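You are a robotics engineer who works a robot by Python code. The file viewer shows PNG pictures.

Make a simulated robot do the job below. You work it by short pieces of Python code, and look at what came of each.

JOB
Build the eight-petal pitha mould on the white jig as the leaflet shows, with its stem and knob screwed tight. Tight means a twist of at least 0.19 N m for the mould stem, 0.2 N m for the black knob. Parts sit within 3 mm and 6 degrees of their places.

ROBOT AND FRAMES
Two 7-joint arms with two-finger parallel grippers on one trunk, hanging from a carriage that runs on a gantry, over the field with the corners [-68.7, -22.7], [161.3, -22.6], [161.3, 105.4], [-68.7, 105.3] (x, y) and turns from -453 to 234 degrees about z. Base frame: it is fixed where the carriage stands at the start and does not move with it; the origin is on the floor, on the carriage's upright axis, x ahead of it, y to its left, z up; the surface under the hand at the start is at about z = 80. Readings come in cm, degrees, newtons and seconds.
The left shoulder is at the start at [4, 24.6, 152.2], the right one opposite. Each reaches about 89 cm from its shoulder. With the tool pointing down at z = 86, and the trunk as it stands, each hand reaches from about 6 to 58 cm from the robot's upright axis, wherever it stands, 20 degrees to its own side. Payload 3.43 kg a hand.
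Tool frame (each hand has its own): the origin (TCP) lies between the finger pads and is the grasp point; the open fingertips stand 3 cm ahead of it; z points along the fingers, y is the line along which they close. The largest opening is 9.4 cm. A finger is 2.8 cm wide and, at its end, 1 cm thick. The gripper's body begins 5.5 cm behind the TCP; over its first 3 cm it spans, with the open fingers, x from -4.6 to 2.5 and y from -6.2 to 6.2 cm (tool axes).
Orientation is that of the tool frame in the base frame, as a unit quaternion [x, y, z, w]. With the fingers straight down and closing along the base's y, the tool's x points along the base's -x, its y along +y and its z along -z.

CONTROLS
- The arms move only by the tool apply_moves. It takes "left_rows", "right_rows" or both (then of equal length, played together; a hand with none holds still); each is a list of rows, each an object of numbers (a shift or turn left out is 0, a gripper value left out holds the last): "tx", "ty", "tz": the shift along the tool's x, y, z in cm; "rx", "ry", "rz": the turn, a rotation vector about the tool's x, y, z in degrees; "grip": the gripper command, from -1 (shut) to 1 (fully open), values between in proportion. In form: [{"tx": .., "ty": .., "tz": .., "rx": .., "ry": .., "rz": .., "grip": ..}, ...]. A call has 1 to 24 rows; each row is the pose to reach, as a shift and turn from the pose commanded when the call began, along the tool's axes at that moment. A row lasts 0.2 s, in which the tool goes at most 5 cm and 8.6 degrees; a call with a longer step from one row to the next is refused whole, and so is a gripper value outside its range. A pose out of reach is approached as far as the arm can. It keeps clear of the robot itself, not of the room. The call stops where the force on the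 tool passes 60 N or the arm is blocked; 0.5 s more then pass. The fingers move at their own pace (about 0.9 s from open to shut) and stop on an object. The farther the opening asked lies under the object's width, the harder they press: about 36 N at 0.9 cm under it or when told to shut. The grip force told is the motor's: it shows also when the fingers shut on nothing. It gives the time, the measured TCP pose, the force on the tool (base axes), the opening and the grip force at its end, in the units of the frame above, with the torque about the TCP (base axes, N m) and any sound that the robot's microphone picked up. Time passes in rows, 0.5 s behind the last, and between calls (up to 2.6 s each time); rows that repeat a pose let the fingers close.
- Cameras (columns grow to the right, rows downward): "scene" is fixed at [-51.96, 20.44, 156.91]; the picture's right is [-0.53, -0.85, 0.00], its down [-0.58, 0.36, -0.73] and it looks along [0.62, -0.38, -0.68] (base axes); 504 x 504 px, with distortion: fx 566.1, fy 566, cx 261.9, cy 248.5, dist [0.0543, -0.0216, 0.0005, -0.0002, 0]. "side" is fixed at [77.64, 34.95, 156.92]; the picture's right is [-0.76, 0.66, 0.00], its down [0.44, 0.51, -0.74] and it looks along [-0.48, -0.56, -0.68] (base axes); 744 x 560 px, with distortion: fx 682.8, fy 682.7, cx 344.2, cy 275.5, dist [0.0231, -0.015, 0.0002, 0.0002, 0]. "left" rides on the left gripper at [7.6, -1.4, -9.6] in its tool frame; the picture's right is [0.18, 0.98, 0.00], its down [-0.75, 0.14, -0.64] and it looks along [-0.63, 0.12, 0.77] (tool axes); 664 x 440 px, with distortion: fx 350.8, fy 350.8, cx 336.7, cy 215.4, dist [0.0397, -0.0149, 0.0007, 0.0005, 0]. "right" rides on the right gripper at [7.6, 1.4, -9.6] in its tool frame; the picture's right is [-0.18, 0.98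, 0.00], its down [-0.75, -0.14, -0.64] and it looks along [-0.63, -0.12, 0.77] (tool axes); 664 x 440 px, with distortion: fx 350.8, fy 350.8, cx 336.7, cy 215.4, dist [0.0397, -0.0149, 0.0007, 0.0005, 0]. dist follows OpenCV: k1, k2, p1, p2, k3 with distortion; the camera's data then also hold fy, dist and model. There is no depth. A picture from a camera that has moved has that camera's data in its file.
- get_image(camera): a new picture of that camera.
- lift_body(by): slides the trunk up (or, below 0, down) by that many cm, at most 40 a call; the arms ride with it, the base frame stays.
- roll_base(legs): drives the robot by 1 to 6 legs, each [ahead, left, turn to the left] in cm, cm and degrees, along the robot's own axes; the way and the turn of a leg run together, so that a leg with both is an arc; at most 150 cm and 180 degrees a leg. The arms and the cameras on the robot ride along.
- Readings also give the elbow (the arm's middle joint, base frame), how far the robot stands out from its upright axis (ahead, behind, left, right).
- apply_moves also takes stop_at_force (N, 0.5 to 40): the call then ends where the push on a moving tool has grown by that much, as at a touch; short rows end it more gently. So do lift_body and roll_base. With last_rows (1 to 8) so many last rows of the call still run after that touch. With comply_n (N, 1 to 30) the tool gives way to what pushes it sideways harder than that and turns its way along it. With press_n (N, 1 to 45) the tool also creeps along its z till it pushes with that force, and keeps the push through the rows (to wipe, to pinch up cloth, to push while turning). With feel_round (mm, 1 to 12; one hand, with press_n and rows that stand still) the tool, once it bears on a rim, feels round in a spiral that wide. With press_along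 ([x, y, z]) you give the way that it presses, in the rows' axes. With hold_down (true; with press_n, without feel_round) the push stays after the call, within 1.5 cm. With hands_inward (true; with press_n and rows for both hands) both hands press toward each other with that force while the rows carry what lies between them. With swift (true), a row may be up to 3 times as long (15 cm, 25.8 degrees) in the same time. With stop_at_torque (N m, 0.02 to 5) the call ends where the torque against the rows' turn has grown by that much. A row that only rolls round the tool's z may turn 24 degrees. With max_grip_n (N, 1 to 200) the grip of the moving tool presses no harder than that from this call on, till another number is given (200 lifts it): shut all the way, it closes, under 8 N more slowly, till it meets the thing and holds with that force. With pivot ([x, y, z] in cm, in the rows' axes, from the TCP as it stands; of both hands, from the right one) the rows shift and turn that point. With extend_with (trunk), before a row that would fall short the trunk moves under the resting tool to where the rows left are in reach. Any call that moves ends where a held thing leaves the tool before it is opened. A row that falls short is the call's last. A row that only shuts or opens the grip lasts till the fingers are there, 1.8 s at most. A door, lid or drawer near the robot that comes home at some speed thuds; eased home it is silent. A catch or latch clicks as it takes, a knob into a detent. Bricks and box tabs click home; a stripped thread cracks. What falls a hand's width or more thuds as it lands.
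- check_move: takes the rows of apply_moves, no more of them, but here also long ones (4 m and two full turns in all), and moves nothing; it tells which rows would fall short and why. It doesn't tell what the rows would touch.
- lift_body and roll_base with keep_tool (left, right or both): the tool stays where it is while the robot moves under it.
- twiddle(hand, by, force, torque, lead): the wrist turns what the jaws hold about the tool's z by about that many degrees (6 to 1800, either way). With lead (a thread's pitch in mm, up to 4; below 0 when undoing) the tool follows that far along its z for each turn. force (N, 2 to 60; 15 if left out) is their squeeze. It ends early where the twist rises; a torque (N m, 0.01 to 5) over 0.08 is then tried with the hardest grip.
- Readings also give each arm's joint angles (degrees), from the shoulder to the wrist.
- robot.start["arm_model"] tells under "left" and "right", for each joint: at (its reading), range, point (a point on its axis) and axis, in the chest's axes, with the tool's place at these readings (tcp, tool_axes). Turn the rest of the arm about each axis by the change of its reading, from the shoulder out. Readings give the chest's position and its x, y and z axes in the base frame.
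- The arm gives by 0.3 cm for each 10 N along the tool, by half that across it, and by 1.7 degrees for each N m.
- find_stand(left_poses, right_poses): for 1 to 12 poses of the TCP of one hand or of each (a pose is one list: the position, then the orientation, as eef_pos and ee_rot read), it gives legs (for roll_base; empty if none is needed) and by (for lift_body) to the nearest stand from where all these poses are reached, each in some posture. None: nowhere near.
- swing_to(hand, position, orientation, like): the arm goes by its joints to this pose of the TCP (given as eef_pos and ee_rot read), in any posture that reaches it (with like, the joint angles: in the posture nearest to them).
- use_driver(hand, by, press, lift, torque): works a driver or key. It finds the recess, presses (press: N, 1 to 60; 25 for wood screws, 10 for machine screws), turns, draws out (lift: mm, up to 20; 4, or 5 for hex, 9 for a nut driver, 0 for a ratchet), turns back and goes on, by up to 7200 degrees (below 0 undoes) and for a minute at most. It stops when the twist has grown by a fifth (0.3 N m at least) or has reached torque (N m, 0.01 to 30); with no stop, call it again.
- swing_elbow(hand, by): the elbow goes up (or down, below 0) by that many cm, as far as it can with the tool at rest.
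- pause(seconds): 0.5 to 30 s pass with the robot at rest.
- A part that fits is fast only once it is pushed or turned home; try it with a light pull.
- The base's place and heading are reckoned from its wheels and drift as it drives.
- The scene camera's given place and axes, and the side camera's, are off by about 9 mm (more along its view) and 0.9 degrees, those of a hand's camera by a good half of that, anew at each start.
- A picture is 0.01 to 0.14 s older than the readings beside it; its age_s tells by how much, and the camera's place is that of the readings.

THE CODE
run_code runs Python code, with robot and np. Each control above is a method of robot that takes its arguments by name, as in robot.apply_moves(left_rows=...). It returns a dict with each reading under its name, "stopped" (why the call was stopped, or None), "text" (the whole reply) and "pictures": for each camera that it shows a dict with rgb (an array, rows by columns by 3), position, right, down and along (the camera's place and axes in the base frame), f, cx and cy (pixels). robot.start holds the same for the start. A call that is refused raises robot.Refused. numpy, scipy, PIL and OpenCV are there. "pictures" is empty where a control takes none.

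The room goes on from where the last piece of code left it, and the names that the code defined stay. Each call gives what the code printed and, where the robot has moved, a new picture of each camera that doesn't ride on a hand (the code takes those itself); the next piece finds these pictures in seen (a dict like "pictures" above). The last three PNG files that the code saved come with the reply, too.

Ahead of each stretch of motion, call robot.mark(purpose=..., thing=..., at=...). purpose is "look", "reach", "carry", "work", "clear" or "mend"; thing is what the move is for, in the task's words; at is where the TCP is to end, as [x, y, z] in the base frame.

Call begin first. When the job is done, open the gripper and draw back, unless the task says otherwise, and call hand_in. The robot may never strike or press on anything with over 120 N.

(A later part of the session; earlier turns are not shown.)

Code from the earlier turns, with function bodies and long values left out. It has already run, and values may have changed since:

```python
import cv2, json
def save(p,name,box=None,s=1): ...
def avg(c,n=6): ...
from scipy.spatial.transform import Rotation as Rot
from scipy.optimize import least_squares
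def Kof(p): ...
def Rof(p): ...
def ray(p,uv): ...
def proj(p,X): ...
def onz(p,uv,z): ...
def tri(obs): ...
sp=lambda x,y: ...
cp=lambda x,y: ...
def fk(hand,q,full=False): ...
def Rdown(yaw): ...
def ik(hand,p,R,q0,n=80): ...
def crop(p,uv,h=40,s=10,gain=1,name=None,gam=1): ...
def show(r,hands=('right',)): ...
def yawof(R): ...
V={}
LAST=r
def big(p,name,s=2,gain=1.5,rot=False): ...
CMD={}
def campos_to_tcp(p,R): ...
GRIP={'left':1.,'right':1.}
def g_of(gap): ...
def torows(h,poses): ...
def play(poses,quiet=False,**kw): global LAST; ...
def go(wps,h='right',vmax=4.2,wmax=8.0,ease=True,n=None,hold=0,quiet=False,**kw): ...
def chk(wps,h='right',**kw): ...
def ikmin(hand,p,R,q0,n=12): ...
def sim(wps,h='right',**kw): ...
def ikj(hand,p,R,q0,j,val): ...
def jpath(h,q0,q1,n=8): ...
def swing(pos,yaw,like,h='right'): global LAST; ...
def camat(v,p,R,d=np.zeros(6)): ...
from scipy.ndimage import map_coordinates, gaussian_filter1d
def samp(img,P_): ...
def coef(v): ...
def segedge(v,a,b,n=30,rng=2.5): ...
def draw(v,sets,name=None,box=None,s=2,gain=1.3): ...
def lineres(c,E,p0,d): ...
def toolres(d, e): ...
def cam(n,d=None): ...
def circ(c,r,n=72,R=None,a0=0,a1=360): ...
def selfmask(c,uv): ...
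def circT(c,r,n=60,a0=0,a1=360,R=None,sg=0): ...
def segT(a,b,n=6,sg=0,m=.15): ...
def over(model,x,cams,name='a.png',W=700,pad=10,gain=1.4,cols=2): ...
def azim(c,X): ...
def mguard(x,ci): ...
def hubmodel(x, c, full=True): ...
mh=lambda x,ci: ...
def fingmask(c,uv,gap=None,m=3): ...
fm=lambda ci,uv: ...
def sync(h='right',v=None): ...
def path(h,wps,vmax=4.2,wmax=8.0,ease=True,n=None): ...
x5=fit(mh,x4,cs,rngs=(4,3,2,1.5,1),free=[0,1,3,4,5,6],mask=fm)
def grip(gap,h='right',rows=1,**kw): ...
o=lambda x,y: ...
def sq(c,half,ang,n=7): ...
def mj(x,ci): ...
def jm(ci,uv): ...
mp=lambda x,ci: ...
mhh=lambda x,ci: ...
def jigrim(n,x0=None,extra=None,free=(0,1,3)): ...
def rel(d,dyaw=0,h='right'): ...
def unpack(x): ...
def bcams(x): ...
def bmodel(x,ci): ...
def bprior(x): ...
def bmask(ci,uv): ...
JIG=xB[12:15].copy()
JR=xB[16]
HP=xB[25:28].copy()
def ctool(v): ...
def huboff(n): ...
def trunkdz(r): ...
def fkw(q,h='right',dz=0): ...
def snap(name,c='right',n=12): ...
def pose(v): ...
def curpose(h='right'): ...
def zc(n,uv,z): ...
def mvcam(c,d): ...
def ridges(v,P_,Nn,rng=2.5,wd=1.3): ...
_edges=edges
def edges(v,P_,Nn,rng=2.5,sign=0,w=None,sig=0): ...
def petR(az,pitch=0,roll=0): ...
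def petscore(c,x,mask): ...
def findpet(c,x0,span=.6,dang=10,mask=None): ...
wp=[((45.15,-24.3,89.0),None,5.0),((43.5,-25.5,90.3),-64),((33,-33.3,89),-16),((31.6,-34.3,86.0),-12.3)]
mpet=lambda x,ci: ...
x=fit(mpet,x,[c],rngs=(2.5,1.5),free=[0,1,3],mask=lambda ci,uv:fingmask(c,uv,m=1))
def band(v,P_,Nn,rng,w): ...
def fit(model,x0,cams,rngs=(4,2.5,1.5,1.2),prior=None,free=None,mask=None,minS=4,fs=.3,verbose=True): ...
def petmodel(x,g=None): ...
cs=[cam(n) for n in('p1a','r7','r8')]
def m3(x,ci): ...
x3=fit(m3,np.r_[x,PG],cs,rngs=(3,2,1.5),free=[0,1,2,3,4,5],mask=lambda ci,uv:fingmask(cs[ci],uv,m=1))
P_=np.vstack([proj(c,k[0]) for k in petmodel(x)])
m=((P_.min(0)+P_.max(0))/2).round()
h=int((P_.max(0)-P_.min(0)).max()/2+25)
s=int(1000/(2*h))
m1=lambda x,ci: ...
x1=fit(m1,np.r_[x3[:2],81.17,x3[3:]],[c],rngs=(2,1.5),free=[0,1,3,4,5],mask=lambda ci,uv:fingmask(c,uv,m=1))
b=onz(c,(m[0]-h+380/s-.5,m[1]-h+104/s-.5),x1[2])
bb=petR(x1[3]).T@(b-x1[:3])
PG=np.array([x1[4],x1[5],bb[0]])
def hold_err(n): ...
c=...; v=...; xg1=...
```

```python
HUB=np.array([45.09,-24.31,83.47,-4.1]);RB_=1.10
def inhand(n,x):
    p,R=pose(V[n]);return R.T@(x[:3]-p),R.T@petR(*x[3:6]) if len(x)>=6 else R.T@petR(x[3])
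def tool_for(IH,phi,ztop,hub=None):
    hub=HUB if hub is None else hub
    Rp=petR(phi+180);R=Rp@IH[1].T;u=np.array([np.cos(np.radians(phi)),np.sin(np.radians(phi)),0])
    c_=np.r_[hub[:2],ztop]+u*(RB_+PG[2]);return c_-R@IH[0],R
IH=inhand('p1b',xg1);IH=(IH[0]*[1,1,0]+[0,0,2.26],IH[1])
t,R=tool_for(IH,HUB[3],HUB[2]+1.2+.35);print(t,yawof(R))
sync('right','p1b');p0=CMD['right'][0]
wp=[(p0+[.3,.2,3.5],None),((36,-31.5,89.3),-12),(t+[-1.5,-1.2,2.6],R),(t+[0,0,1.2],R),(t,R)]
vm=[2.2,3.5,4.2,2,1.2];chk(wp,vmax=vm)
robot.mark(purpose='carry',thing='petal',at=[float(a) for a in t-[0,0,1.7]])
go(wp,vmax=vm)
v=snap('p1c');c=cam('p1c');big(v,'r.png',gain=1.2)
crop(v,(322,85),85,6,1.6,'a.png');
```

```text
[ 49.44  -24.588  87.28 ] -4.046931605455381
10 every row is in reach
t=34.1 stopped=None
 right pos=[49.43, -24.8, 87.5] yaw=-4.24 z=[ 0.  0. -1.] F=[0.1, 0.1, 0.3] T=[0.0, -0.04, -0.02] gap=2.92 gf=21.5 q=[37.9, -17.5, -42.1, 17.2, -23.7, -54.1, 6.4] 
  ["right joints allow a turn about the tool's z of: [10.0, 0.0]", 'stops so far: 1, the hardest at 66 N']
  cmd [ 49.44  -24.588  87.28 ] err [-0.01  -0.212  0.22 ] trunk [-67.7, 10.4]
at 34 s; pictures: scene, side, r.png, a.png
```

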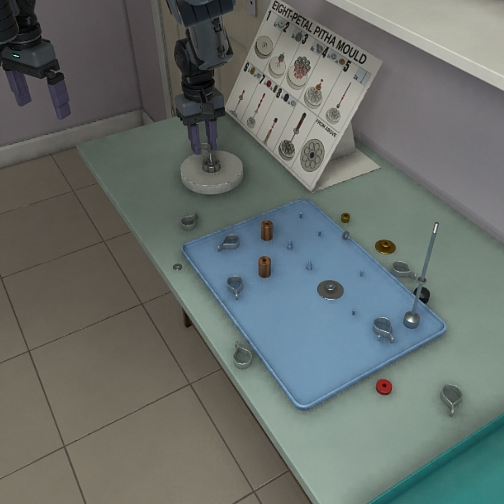

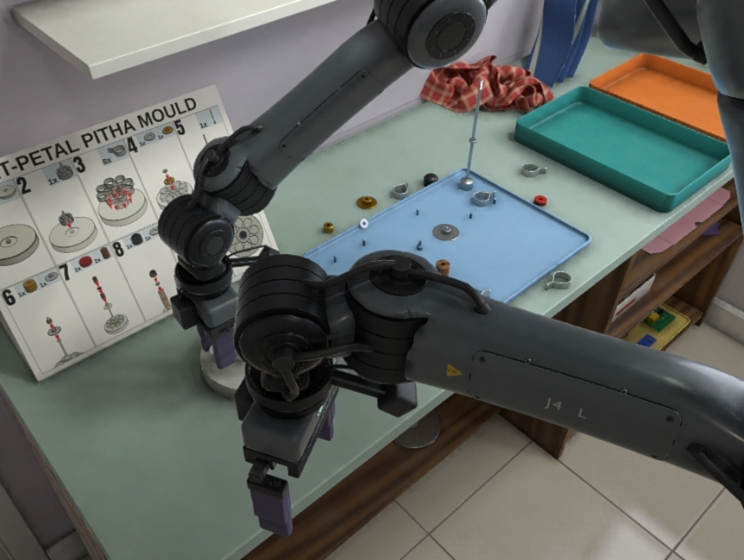

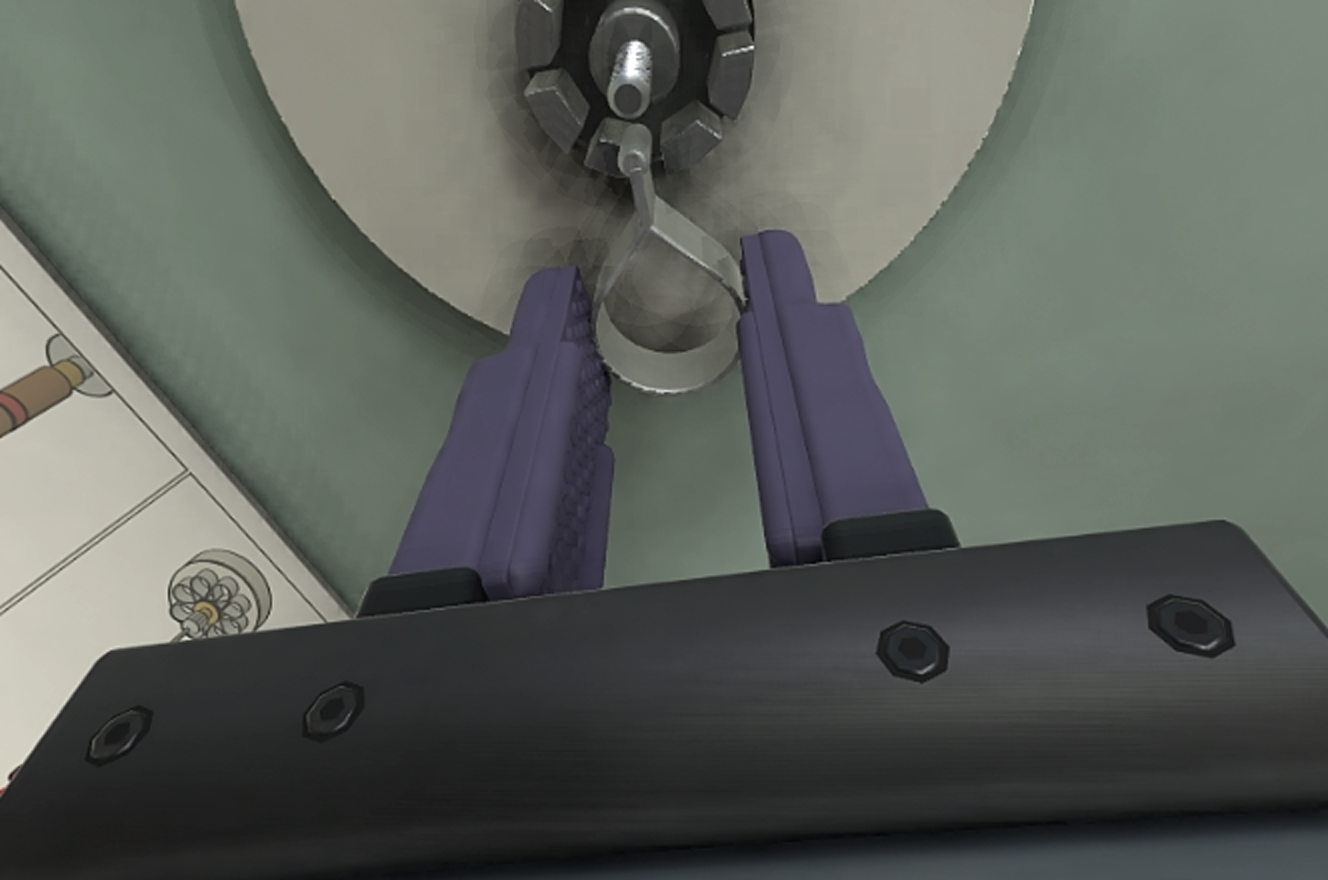

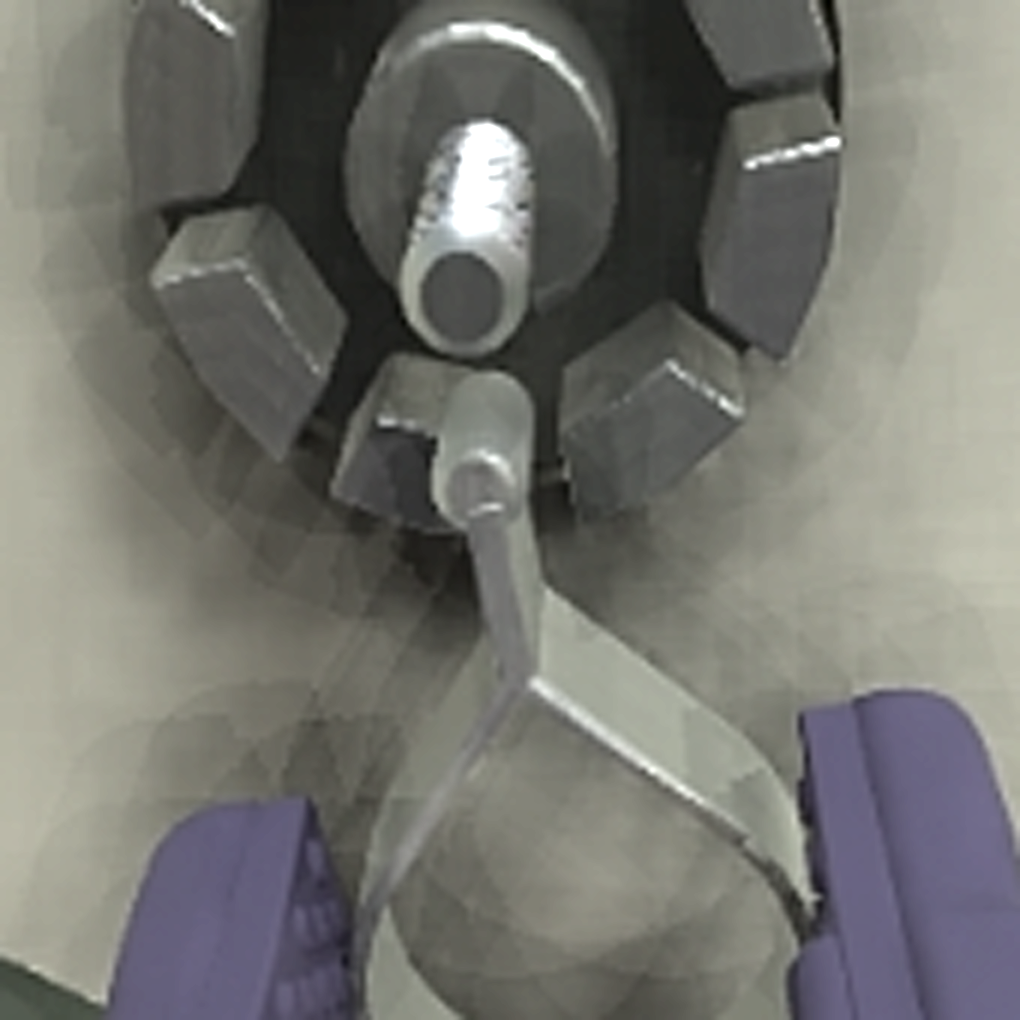

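```python
def petmask(c,x,uv,m=3):
    """True where uv is not behind the petal x"""
    R=petR(*x[3:6]) if len(x)>=6 else petR(x[3]);ok=np.ones(len(uv),bool);c_=np.array(x[:3]);dn=R@np.array([0,0,-1.2])
    ring=np.vstack([circ(c_,1.5,16,R),c_+R@np.array([2.15,0,0])]);tab=np.array([c_+R@np.array([u,w,0]) for u in(2,PG[2]+.25) for w in(-.25,.25)])
    for B in(ring,tab):
        hull=cv2.convexHull(proj(c,np.vstack([B,B+dn])).astype(np.float32))
        ok&=np.array([cv2.pointPolygonTest(hull,(float(a),float(b)),True)<-m for a,b in uv])
    return ok
def studmask(c,hub,uv,m=2):
    B=np.vstack([circ(hub[:3],.32,12),circ(hub[:3]+np.array([0,0,2.7]),.32,12)]);hull=cv2.convexHull(proj(c,B).astype(np.float32))
    return np.array([cv2.pointPolygonTest(hull,(float(a),float(b)),True)<-m for a,b in uv])
def held(n,IH):
    p,R=pose(V[n]);return np.r_[p+R@IH[0],Rot.from_matrix(R@IH[1]).as_euler('ZYX',degrees=True)]
PLACED=[]
def slotpet(phi,hub=None):
    hub=HUB if hub is None else hub;u=np.array([np.cos(np.radians(phi)),np.sin(np.radians(phi)),0])
    return np.r_[np.r_[hub[:2],hub[2]-.2]+u*(RB_+PG[2]),phi+180]
def locate(n,IH=None,show_=True):
    c=cam(n);xp=held(n,IH) if IH is not None else None
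    def mk(ci,uv):
        ok=fingmask(c,uv)
        if xp is not None: ok&=petmask(c,xp,uv)
        return ok
    def mk2(ci,uv):
        ok=mk(ci,uv)
        for ph in PLACED: ok&=petmask(c,slotpet(ph),uv,2)
        return ok
    a=azim(c,JIG)
    mr=lambda x,ci:[circT(x[:3],JR,240)]
    j=fit(mr,JIG,[c],rngs=(7,4,2,1.2),mask=mk2)
    x0=np.r_[HUB[:2]+j[:2]-JIG[:2],j[2]+1.42,HUB[3],HP]
    h=fit(mhh,x0,[c],rngs=(3,2,1.2),free=[0,1,3],mask=lambda ci,uv:mk(ci,uv)&studmask(c,x0,uv))
    print('hub-jig',h[:2]-j[:2])
    if show_:
        sets=[proj(c,np.vstack([k[0] for k in hubmodel(h,None)]))]
        if xp is not None: sets.append(proj(c,np.vstack([k[0] for k in petmodel(xp)]+[circ(xp[:3]+petR(*xp[3:6])@np.array([PG[2],0,0]),.15,10)])))
        P_=np.vstack(sets);m=(P_.min(0)+P_.max(0))/2;m[1]=max(m[1],100);draw(c,sets,'a.png',(m[0]-85,m[1]-100,m[0]+85,m[1]+100),6,1.6)
    return j,h,xp
j,h,xp=locate('p1c',IH);print(xp)
t,R=tool_for(IH,h[3],h[2]+1.2,h);p,Rn=pose(V['p1c']);print('shift',t-p,'dyaw',yawof(R)-yawof(Rn))
xb=fit(lambda x,ci:[circT((x[0],x[1],x[2]),x[3],40)],[h[0],h[1],h[2],.78],[c],rngs=(4,2,1.2),free=[2,3],mask=lambda ci,uv:studmask(c,h,uv))
chk([rel([0,.2,-2])])
```

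```text
fit [ 45.183 -24.263  82.079] n 73 med 0.137
fit [ 45.217 -24.237  83.499  -4.901   1.982   1.434   0.172] n 60 med 0.257
hub-jig [0.034 0.026]
[ 49.399 -24.739  85.258 175.735  -0.002   0.029]
shift [ 0.08   0.135 -0.559] dyaw -0.636424521996612
fit [ 45.217 -24.237  83.57    0.753] n 29 med 0.157
2 right hand would fall short: row 1, 2 (row 1: the arm would meet the robot's body; short by 1.0 cm and 0.0 degrees; the last pose is in reach with the trunk moved by -10.0 cm; with extend_with the robot looks for a place from which the rows are in reach)
at 34 s; pictures: scene, side, a.png
```

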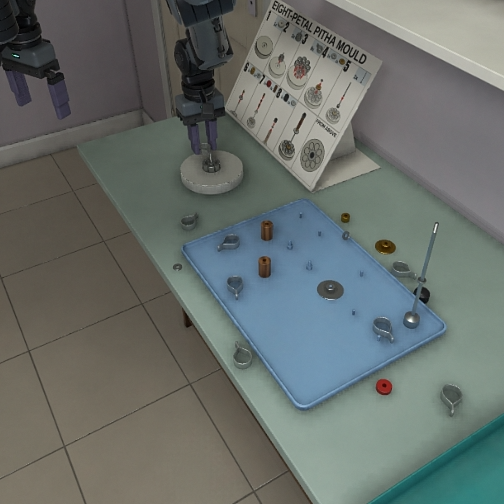

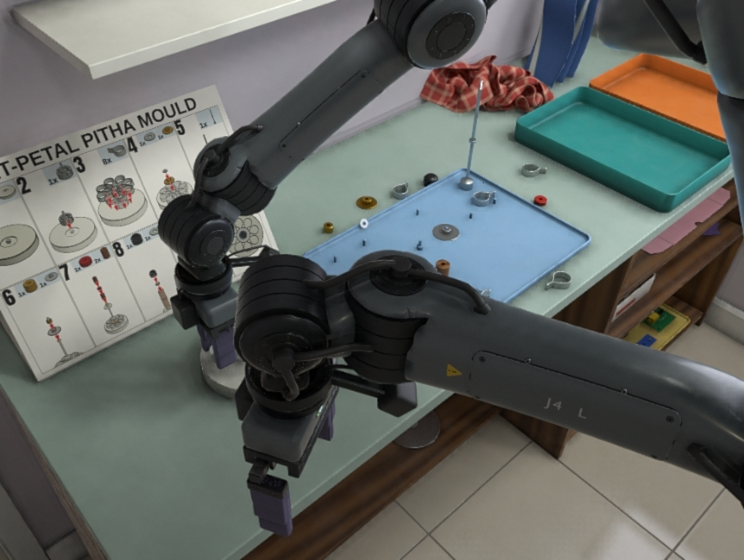

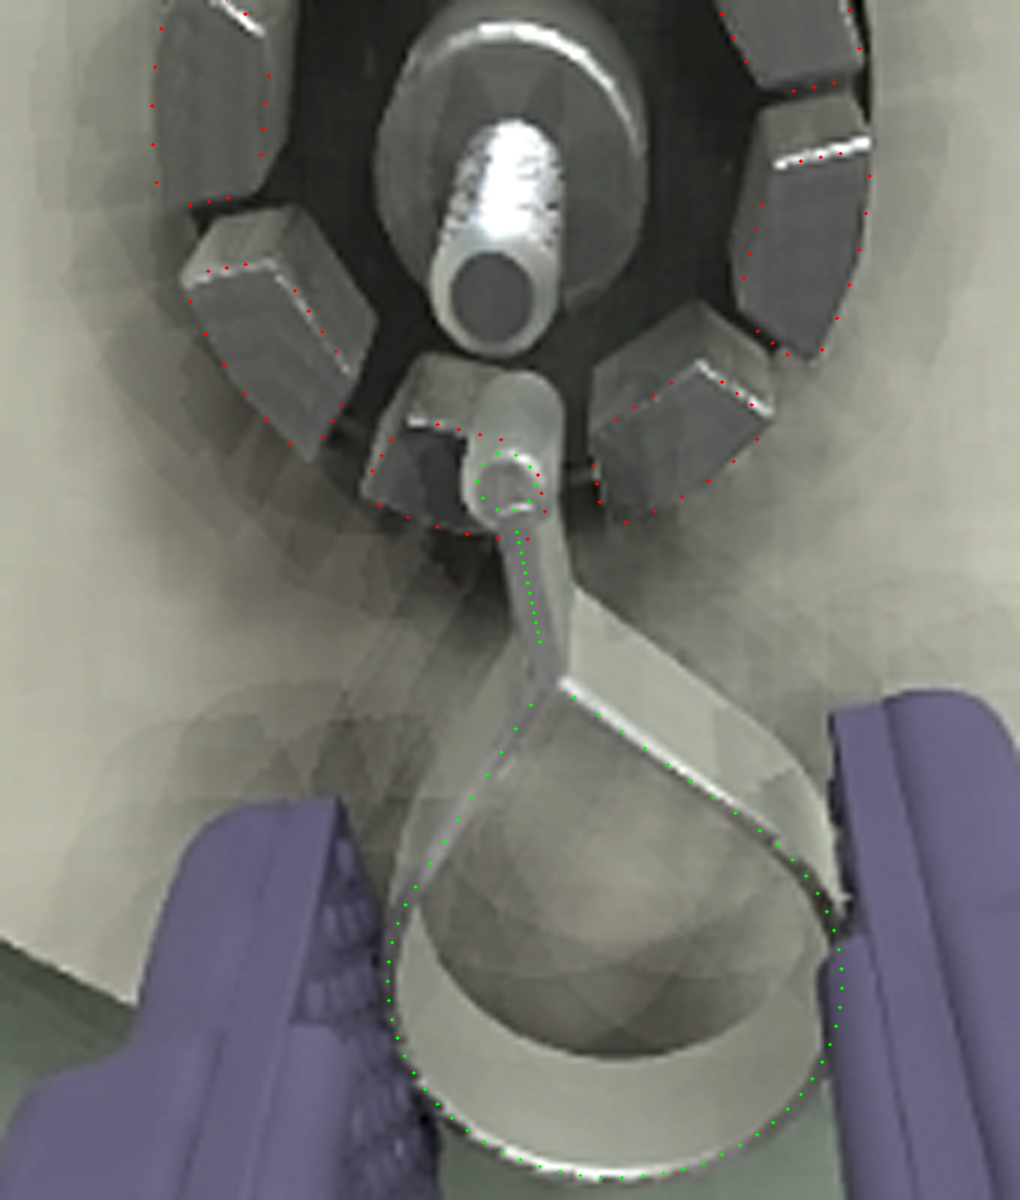

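```python
r=robot.lift_body(by=-6,keep_tool='right');LAST=r;show(r,('right','left'));print(r['trunk travel left (down, up)'])
v=snap('p1d');j,h,xp=locate('p1d',IH);sync('right','p1d');sync('left')
t,R=tool_for(IH,h[3],h[2]+1.2,h);p,Rn=pose(V['p1d']);print('shift',t-p,'dyaw',yawof(R)-yawof(Rn),Rot.from_matrix(R@Rn.T).as_rotvec(degrees=True))
chk([rel([0,.2,-2])])
```

```text
t=35.7 stopped=None
 right pos=[49.39, -24.75, 87.48] yaw=-4.24 z=[-0.002  0.    -1.   ] F=[-0.4, -0.3, 0.8] T=[0.03, 0.03, 0.0] gap=2.92 gf=20.8 q=[32.4, -9.8, -40.5, 43.0, -41.9, -69.0, 23.0]
 left pos=[58.0, 5.0, 96.07] yaw=-60.51 z=[ 0.  0. -1.] F=[-0.4, 0.5, 0.8] T=[0.01, -0.02, 0.0] gap=9.39 gf=0.1 q=[-29.8, 5.7, -5.4, 124.1, 29.7, -94.5, -22.1] 
  ['stops so far: 1, the hardest at 66 N']
[-61.7, 16.4]
fit [ 45.239 -24.26   82.073] n 74 med 0.129
fit [ 45.27  -24.231  83.493  -4.977   1.982   1.434   0.172] n 56 med 0.246
hub-jig [0.032 0.029]
shift [ 0.136  0.081 -0.557] dyaw -0.6994669046124615 [ 0.012 -0.089 -0.699]
2 every row is in reach
at 36 s; pictures: scene, side, a.png
```

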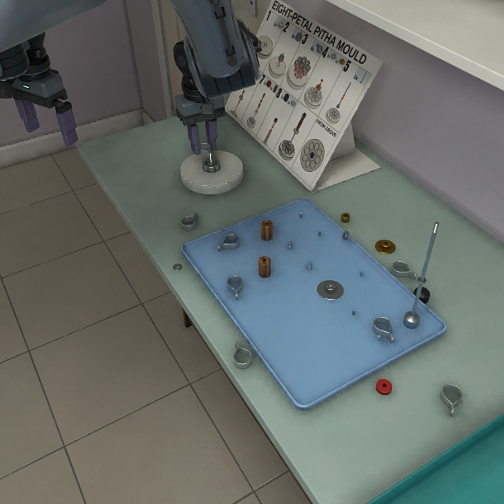

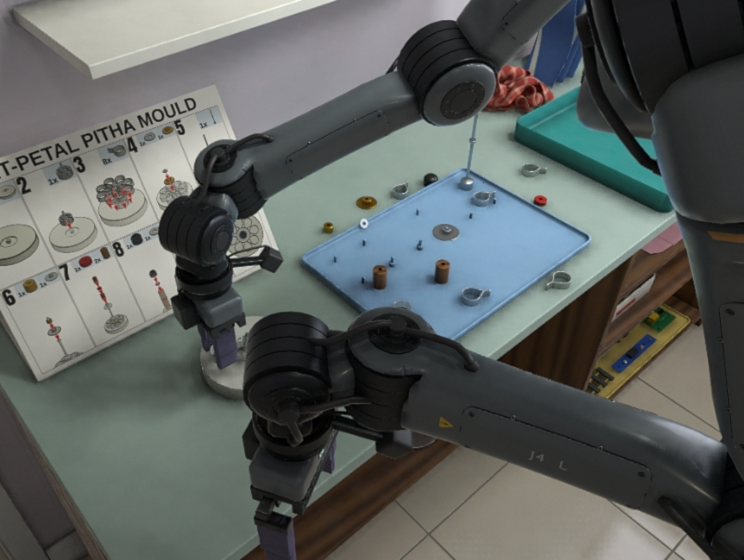

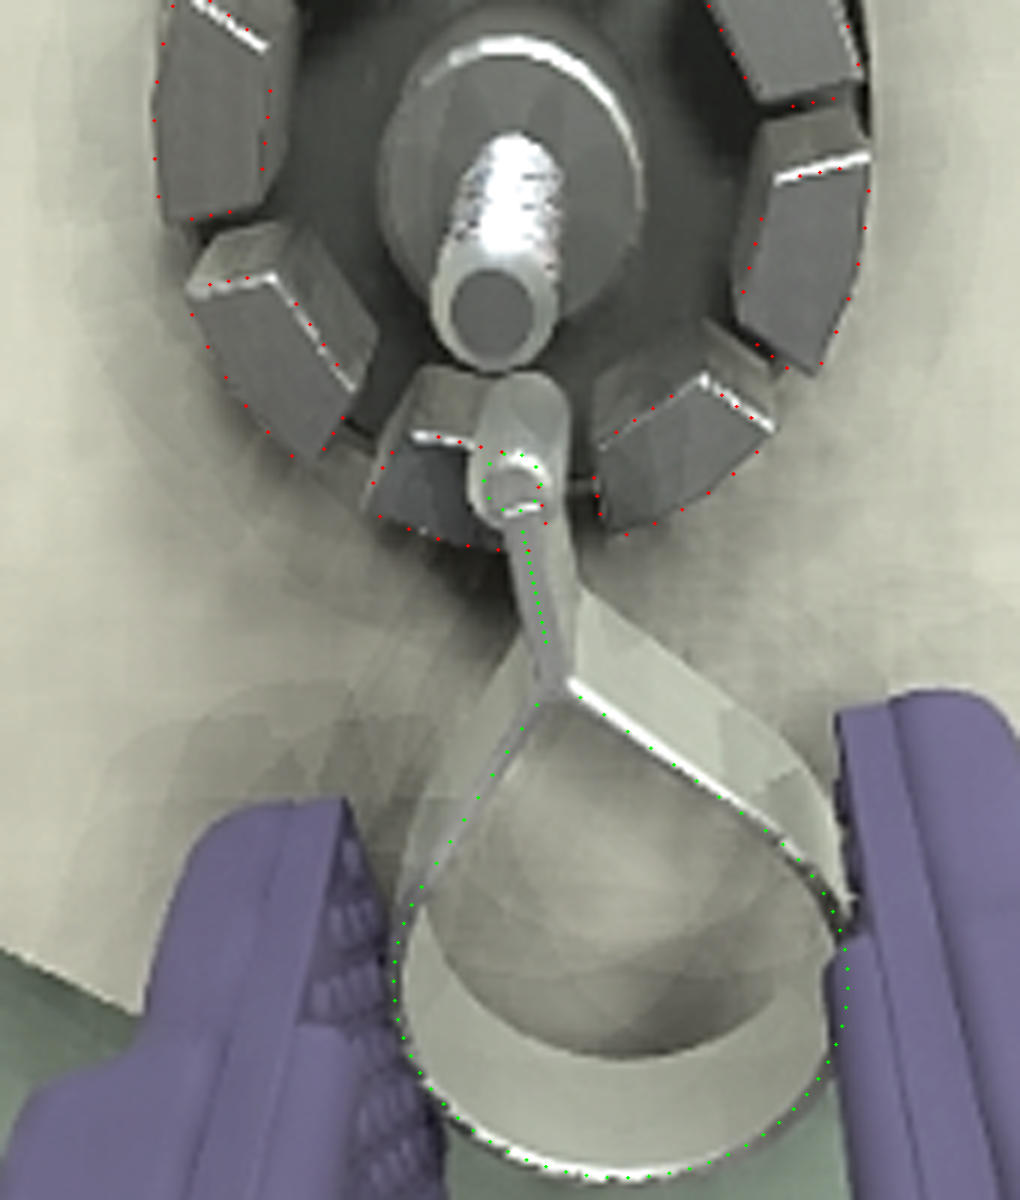

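```python
go([(t+[0,0,.15],R)],n=2,ease=False)
v=snap('p1e');j,h,xp=locate('p1e',IH)
t,R=tool_for(IH,h[3],h[2]+1.2,h);p,Rn=pose(V['p1e']);print('shift',t-p,'dyaw',Rot.from_matrix(R@Rn.T).as_rotvec(degrees=True))
```

```text
t=36.3 stopped=None
 right pos=[49.66, -24.65, 87.15] yaw=-4.70 z=[-0.002  0.    -1.   ] F=[0.3, 0.8, 0.1] T=[-0.03, -0.03, 0.01] gap=2.92 gf=21.4 q=[32.8, -10.2, -41.0, 41.5, -40.7, -68.2, 22.7] 
  ["right joints allow a turn about the tool's z of: [50.0, -280.0]", 'stops so far: 1, the hardest at 66 N']
  cmd [ 49.616 -24.576  87.103] err [ 0.044 -0.074  0.047] trunk [-61.7, 16.4]
fit [ 45.188 -24.254  82.058] n 71 med 0.138
fit [ 45.206 -24.226  83.478  -3.399   1.982   1.434   0.172] n 59 med 0.241
hub-jig [0.018 0.028]
shift [-0.038  0.124 -0.17 ] dyaw [-0.028 -0.078  1.39 ]
at 36 s; pictures: scene, side, a.png
```

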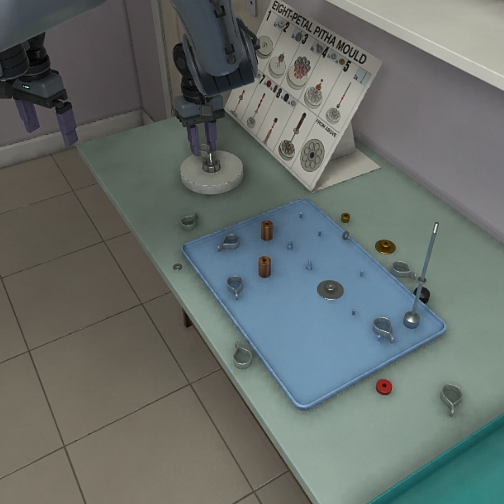

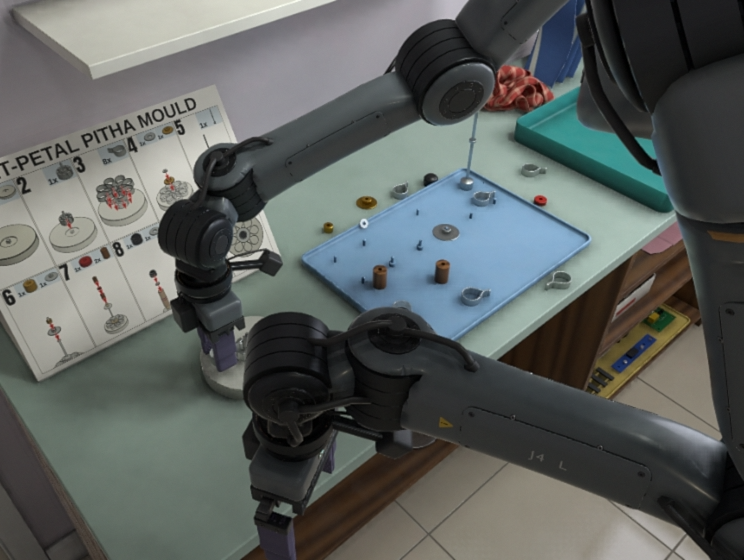

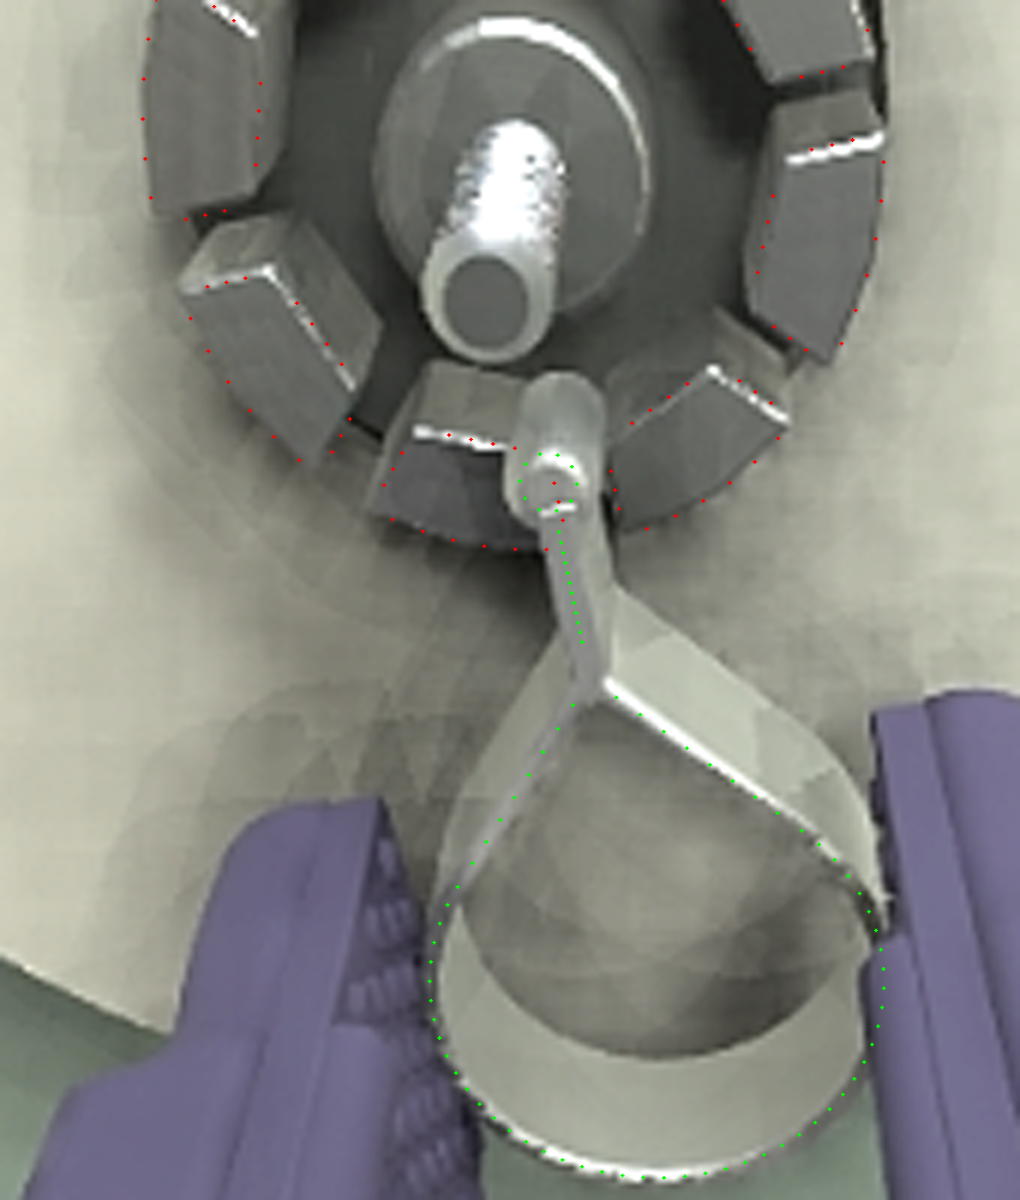

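```python
def insert(n,IH,h,phi,zseat,force=3.5,step=.22):
    t,R=tool_for(IH,phi,h[2]+1.2,h);p,Rn=pose(V[n]);d=t-p;dy=Rot.from_matrix(R@Rn.T).as_rotvec(degrees=True)[2]
    print('shift',d,'dyaw',dy)
    dz=d[2]-(h[2]+1.2-zseat)
    zs=np.r_[min(0,d[2]+.12),np.arange(min(0,d[2]+.12)-step*.6,dz,-step),dz]
    return play({'right':[(*rel([d[0],d[1],z],dy),GRIP['right']) for z in zs]},stop_at_force=force)
robot.mark(purpose='work',thing='petal',at=[49.55,-24.5,85.5])
insert('p1e',IH,h,-4.1,j[2]+1.2-.1)
v=snap('p1f');j,h,xp=locate('p1f',IH);print(xp,'petal bottom over jig',xp[2]-1.2-j[2])
```

```text
shift [-0.041  0.07  -0.17 ] dyaw 0.6887627148794341
t=38.4 stopped=stopped in row 8 (right hand): the force on the tool changed by as much as was asked; the commanded pose now lies on the row's line, as far along as the tool got
 right pos=[49.48, -24.54, 85.89] yaw=-4.24 z=[-0.002  0.    -1.   ] F=[-0.2, -0.3, 0.2] T=[-0.02, -0.01, 0.02] gap=2.92 gf=21.3 q=[33.4, -10.7, -42.5, 38.3, -38.4, -65.5, 20.8] 
  ["right joints allow a turn about the tool's z of: [50.0, -280.0]", 'stops so far: 1, the hardest at 66 N', "stopped in row 8 (right hand): the force on the tool changed by as much as was asked; the commanded pose now lies on the row's line, as far along as the tool got"]
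  cmd [ 49.48 -24.54  85.89] err [0. 0. 0.] trunk [-61.7, 16.4]
fit [ 45.155 -24.229  82.016] n 85 med 0.134
fit [ 45.176 -24.207  83.436  -5.094   1.982   1.434   0.172] n 71 med 0.349
hub-jig [0.021 0.023]
[ 49.392 -24.472  83.563 175.736   0.002  -0.009] petal bottom over jig 0.3477131771883535
at 38 s; pictures: scene, side, a.png
```

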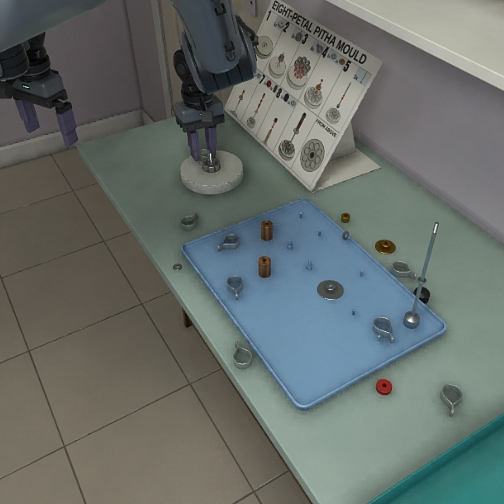

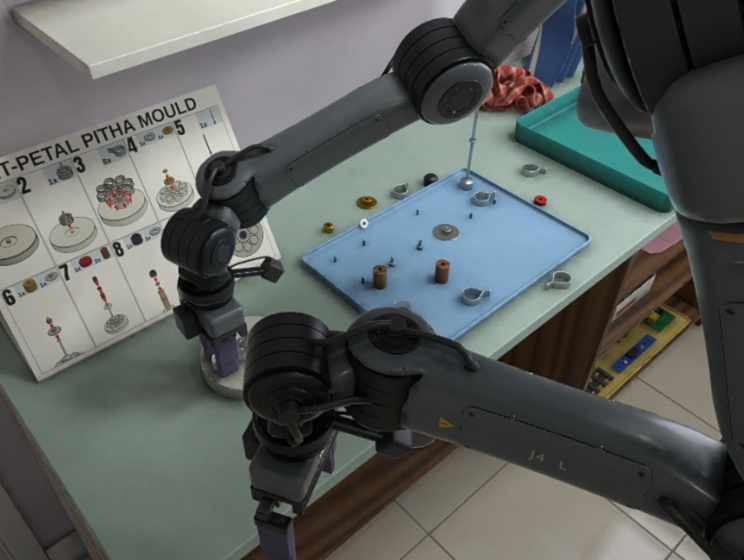

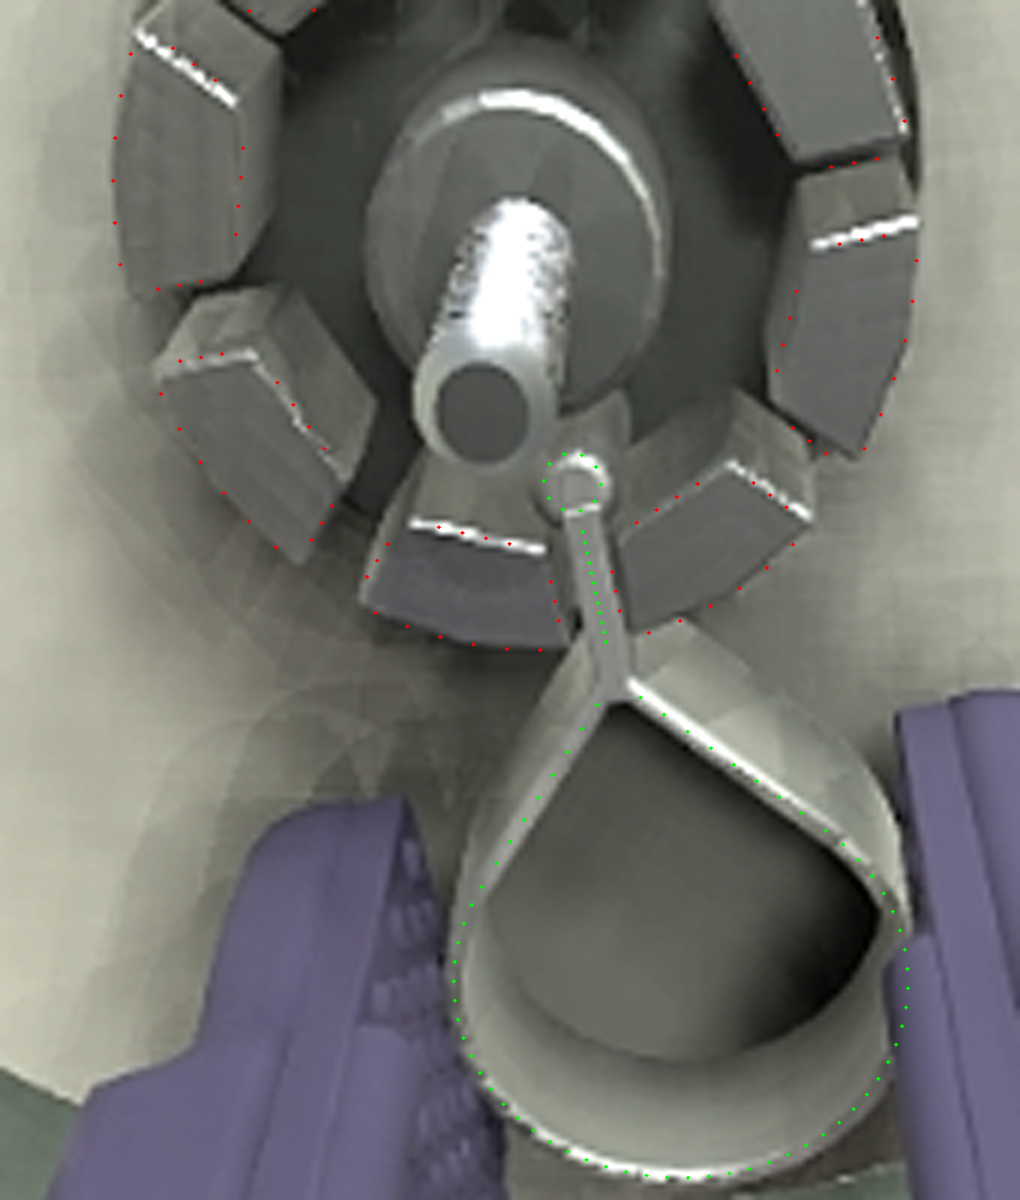

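```python
sync('right','p1f')
p,R=CMD['right'];play({'right':[(p,R,GRIP['right'])]*4},press_n=6)
v=snap('p1g');j,h,xp=locate('p1g',IH);print(xp,'petal bottom over jig',xp[2]-1.2-j[2])
c=cam('p1g');xq=fit(mpet,xp,[c],rngs=(2.5,1.5),free=[0,1,2,3,4],mask=lambda ci,uv:fingmask(c,uv,m=0))
cs=[cam('r5')];x5=fit(mhh,np.r_[x5[:2],81.93,x5[3],HP],cs,rngs=(3,2,1.2),free=[0,1,3],mask=fm,verbose=False)
crop(V['r5'],(338,115),28,16,2.0,'b.png')
for z in (80.3,80.5,80.7): print(z,(proj(cs[0],np.r_[x5[:2]+2.0*np.array([np.cos(np.radians(123.4)),np.sin(np.radians(123.4))]),z])-[310,87]+.5)*16,(proj(cs[0],np.r_[x5[:2]+2.0*np.array([np.cos(np.radians(78.4)),np.sin(np.radians(78.4))]),z])-[310,87]+.5)*16)
```

```text
t=39.4 stopped=None
 right pos=[49.52, -24.56, 85.87] yaw=-4.24 z=[-0.004  0.    -1.   ] F=[-2.2, 2.1, 6.0] T=[-0.01, 0.07, 0.04] gap=2.92 gf=21.4 q=[33.6, -10.9, -42.6, 37.8, -38.2, -65.4, 20.6] 
  ["right joints allow a turn about the tool's z of: [50.0, -280.0]", 'stops so far: 1, the hardest at 66 N']
  cmd [ 49.52 -24.56  85.87] err [0. 0. 0.] trunk [-61.7, 16.4]
fit [ 45.156 -24.256  82.027] n 86 med 0.162
fit [ 45.186 -24.231  83.447  -4.923   1.982   1.434   0.172] n 70 med 0.373
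hub-jig [0.03  0.025]
[ 49.441 -24.514  83.553 175.739  -0.167   0.063] petal bottom over jig 0.3258870772263265
fit [ 49.657 -24.592  83.114 175.639   3.795   0.063] n 60 med 0.144
80.3 [-34.034 296.733] [613.426 178.356]
80.5 [-38.81  331.415] [616.269 212.11 ]
80.7 [-43.7   366.915] [619.181 246.671]
at 39 s; pictures: scene, side, a.png, b.png
```

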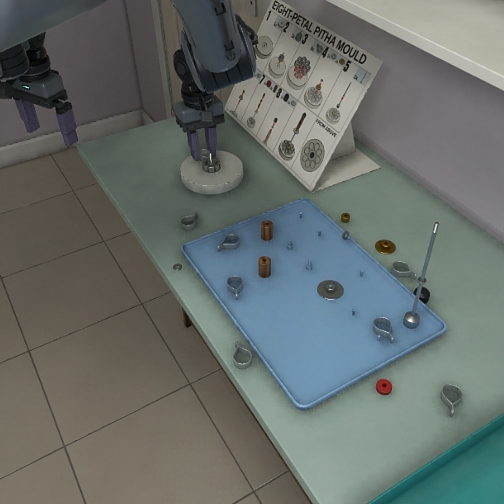

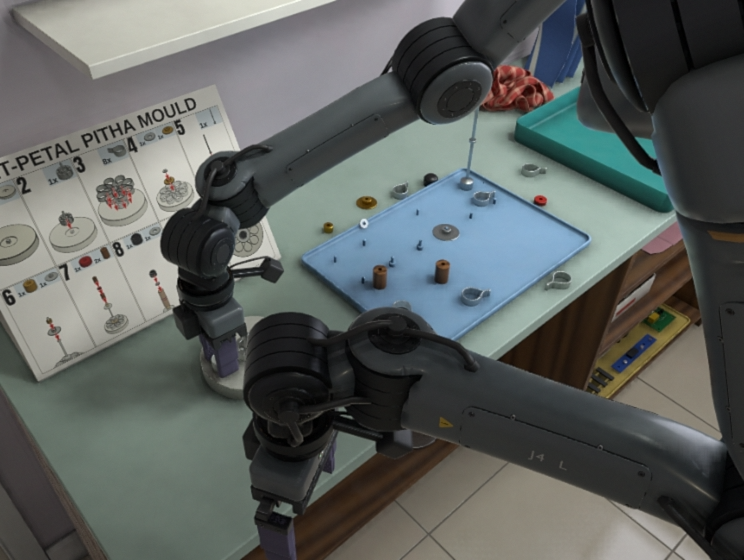

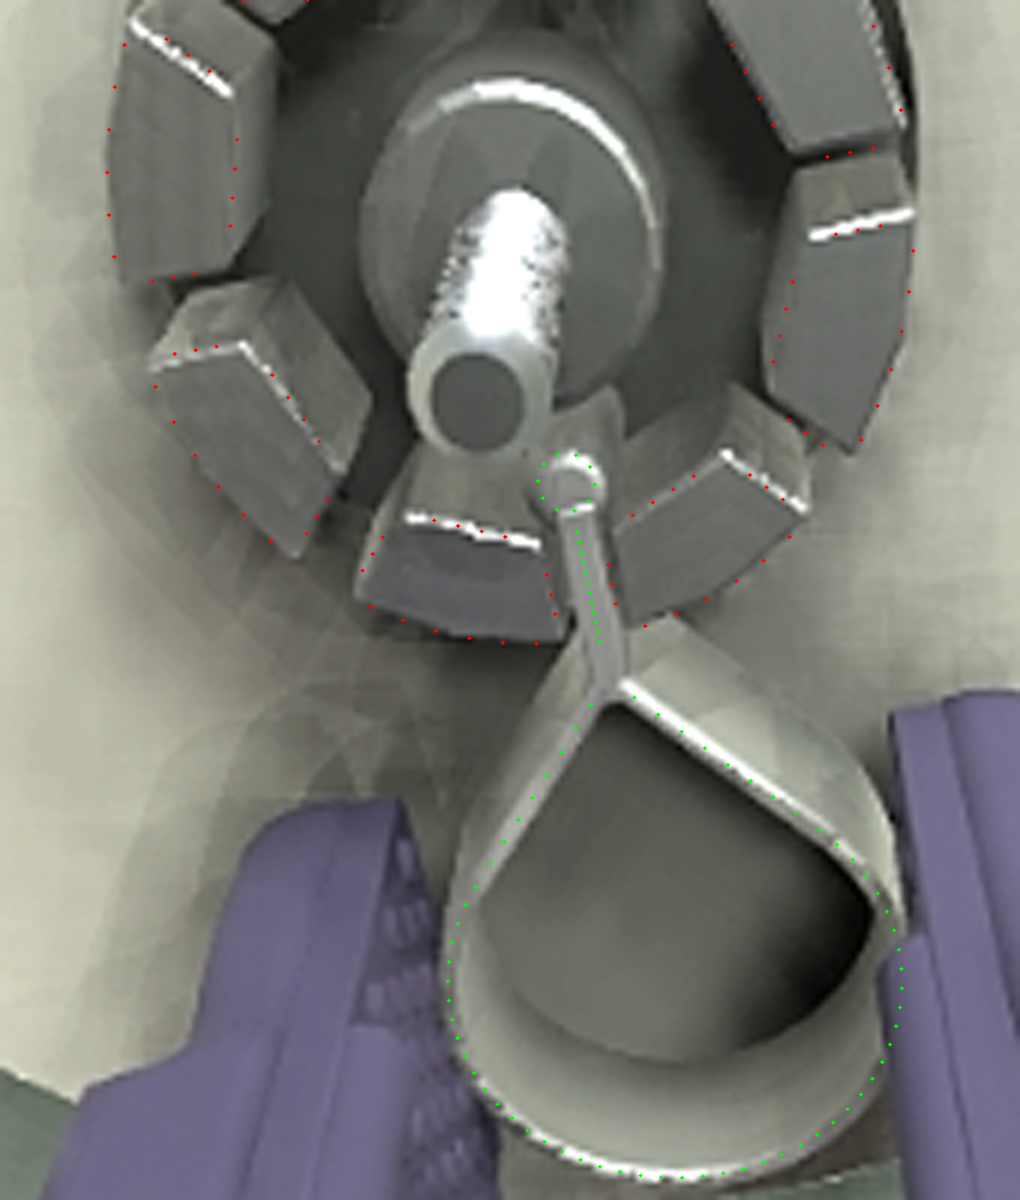

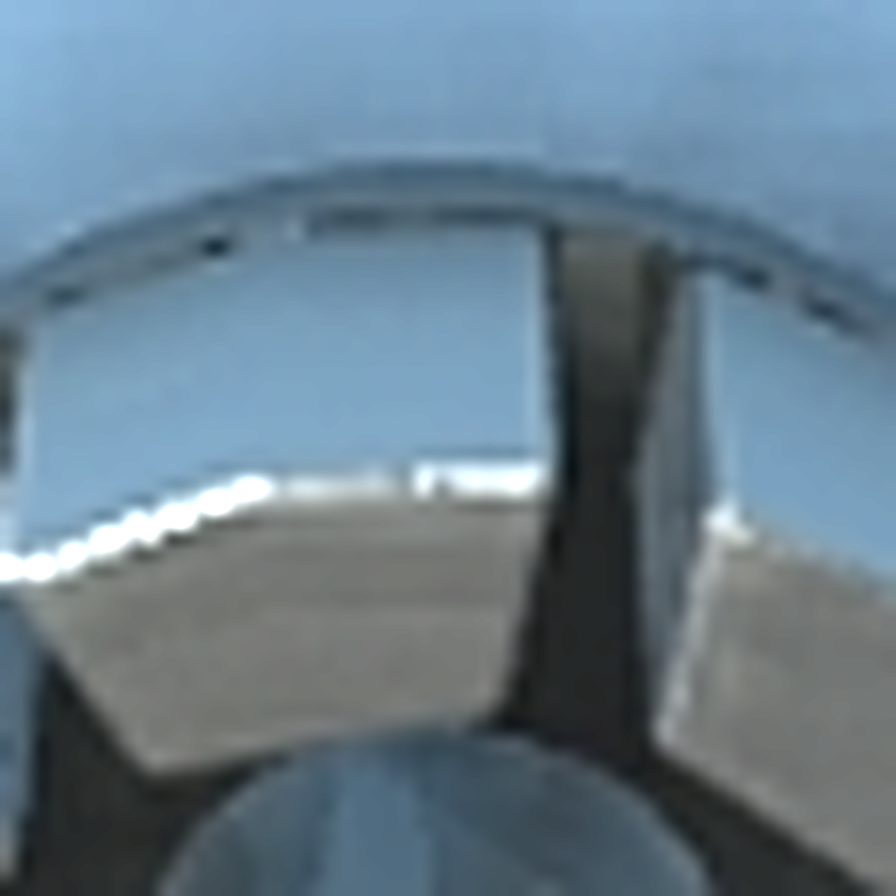

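```python
PLACED.append(-4.1);HUB=np.array([45.15,-24.27,83.47,-4.1]);JIG=np.array([45.13,-24.28,82.05])
def wrap(a,ref=0): return (a-ref+180)%360-180+ref
def yawsteps(wps,h='right'):
    """split legs so that yaw goes the stated way (scalars are unwrapped yaws)"""
    out=[];p0=CMD[h][0];y0=YAW[0]
    for w in wps:
        p1=np.array(w[0],float);g=w[2] if len(w)>2 else None
        if w[1] is None or not np.isscalar(w[1]): out.append((p1,w[1],g));p0=p1;continue
        k=int(np.ceil(abs(w[1]-y0)/150+1e-9))
        for i in range(1,k+1): out.append((p0+(p1-p0)*i/k,y0+(w[1]-y0)*i/k,g))
        p0,y0=p1,w[1]
    return out
def transit(to,yaw,zt=90.3,gap=None,via=(),lift=2.5,land=1.5,Rend=None,y0=None):
    """up, across with the turn spread over the way, down; corners rounded"""
    p0,Rs=CMD['right'];to=np.array(to,float);y0=yawof(Rs) if y0 is None else y0
    pts=[np.r_[p0[:2],zt]]+[np.array(v_ if len(v_)==3 else (*v_,zt),float) for v_ in via]+[np.r_[to[:2],zt]]
    L=np.r_[0,np.cumsum([np.linalg.norm(b-a) for a,b in zip(pts,pts[1:])])]
    u0=(pts[1]-pts[0]);u0/=np.linalg.norm(u0);u1=(pts[-1]-pts[-2]);u1/=np.linalg.norm(u1)
    b0=min(2.0,L[-1]/4);b1=min(2.5,L[-1]/4)
    wps=[(np.r_[p0[:2],max(p0[2]+.3,zt-1.3)],None,None),(pts[0]+u0*b0*.45-[0,0,.3],y0+(yaw-y0)*.02,None),(pts[0]+u0*b0,y0+(yaw-y0)*b0/L[-1],gap)];vm=[2.2,2.8,3.2]
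    for p_,l in zip(pts[1:-1],L[1:-1]): wps.append((p_,y0+(yaw-y0)*l/L[-1]));vm.append(4.2)
    wps+=[(pts[-1]-u1*b1,y0+(yaw-y0)*(1-b1/L[-1]*.6)),(pts[-1]-u1*b1*.4-[0,0,.35],yaw if Rend is None else Rend)];vm+=[4.2,3.0]
    zz=zt-1.4
    if zz>to[2]+.3: wps.append((np.r_[to[:2],zz],None));vm.append(2.2)
    wps.append((to,None));vm.append(1.5)
    return wps,vm
def reach_ok(wps,vm,h='right'):
    ps=path(h,wps,vm);k=int(np.ceil(len(ps)/24));sub=ps[::-1][::k][::-1]
    t=robot.check_move(**{h+'_rows':torows(h,sub)})['text'];print(len(ps),t);return t.startswith('every')
def seepet(n,x0,span=.6):
    v=snap(n);c=cam(n);x=findpet(c,x0,span)
    x=fit(mpet,x,[c],rngs=(3,2,1.5),free=[0,1,3],mask=lambda ci,uv:fingmask(c,uv,m=1));nn=len(fit.res);md=np.median(np.abs(fit.res))
    over(mpet,x,[c],'b.png',W=700,pad=30);big(v,'r.png',gain=1.2);return x,nn,md
sync('right','p1g')
robot.mark(purpose='clear',thing='petal',at=[49.5,-24.5,89])
grip(4.2,quiet=True)
robot.mark(purpose='reach',thing='petal',at=[32.15,-11.95,85.7])
wps,vm=transit((32.15,-11.95,85.7),-62.4,gap=4.8)
if reach_ok(wps,vm):
    go(wps,vmax=vm);x2,nn,md=seepet('p2a',[32.15,-11.95,81.17,-62.4])
```

```text
14 every row is in reach
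t=43.8 stopped=None
 right pos=[32.32, -12.05, 85.49] yaw=-62.26 z=[ 0.008  0.005 -1.   ] F=[-0.8, -0.3, 0.1] T=[0.04, 0.06, 0.04] gap=4.81 gf=0.0 q=[-5.8, 9.6, -39.0, 92.8, -27.5, -81.1, 68.7] 
  ["right joints allow a turn about the tool's z of: [190.0, -360.0]", 'stops so far: 1, the hardest at 66 N']
  cmd [ 32.15 -11.95  85.7 ] err [ 0.17 -0.1  -0.21] trunk [-61.7, 16.4]
fit [ 32.192 -12.057  81.17  -60.321] n 75 med 0.097
at 44 s; pictures: scene, side, b.png, r.png
```

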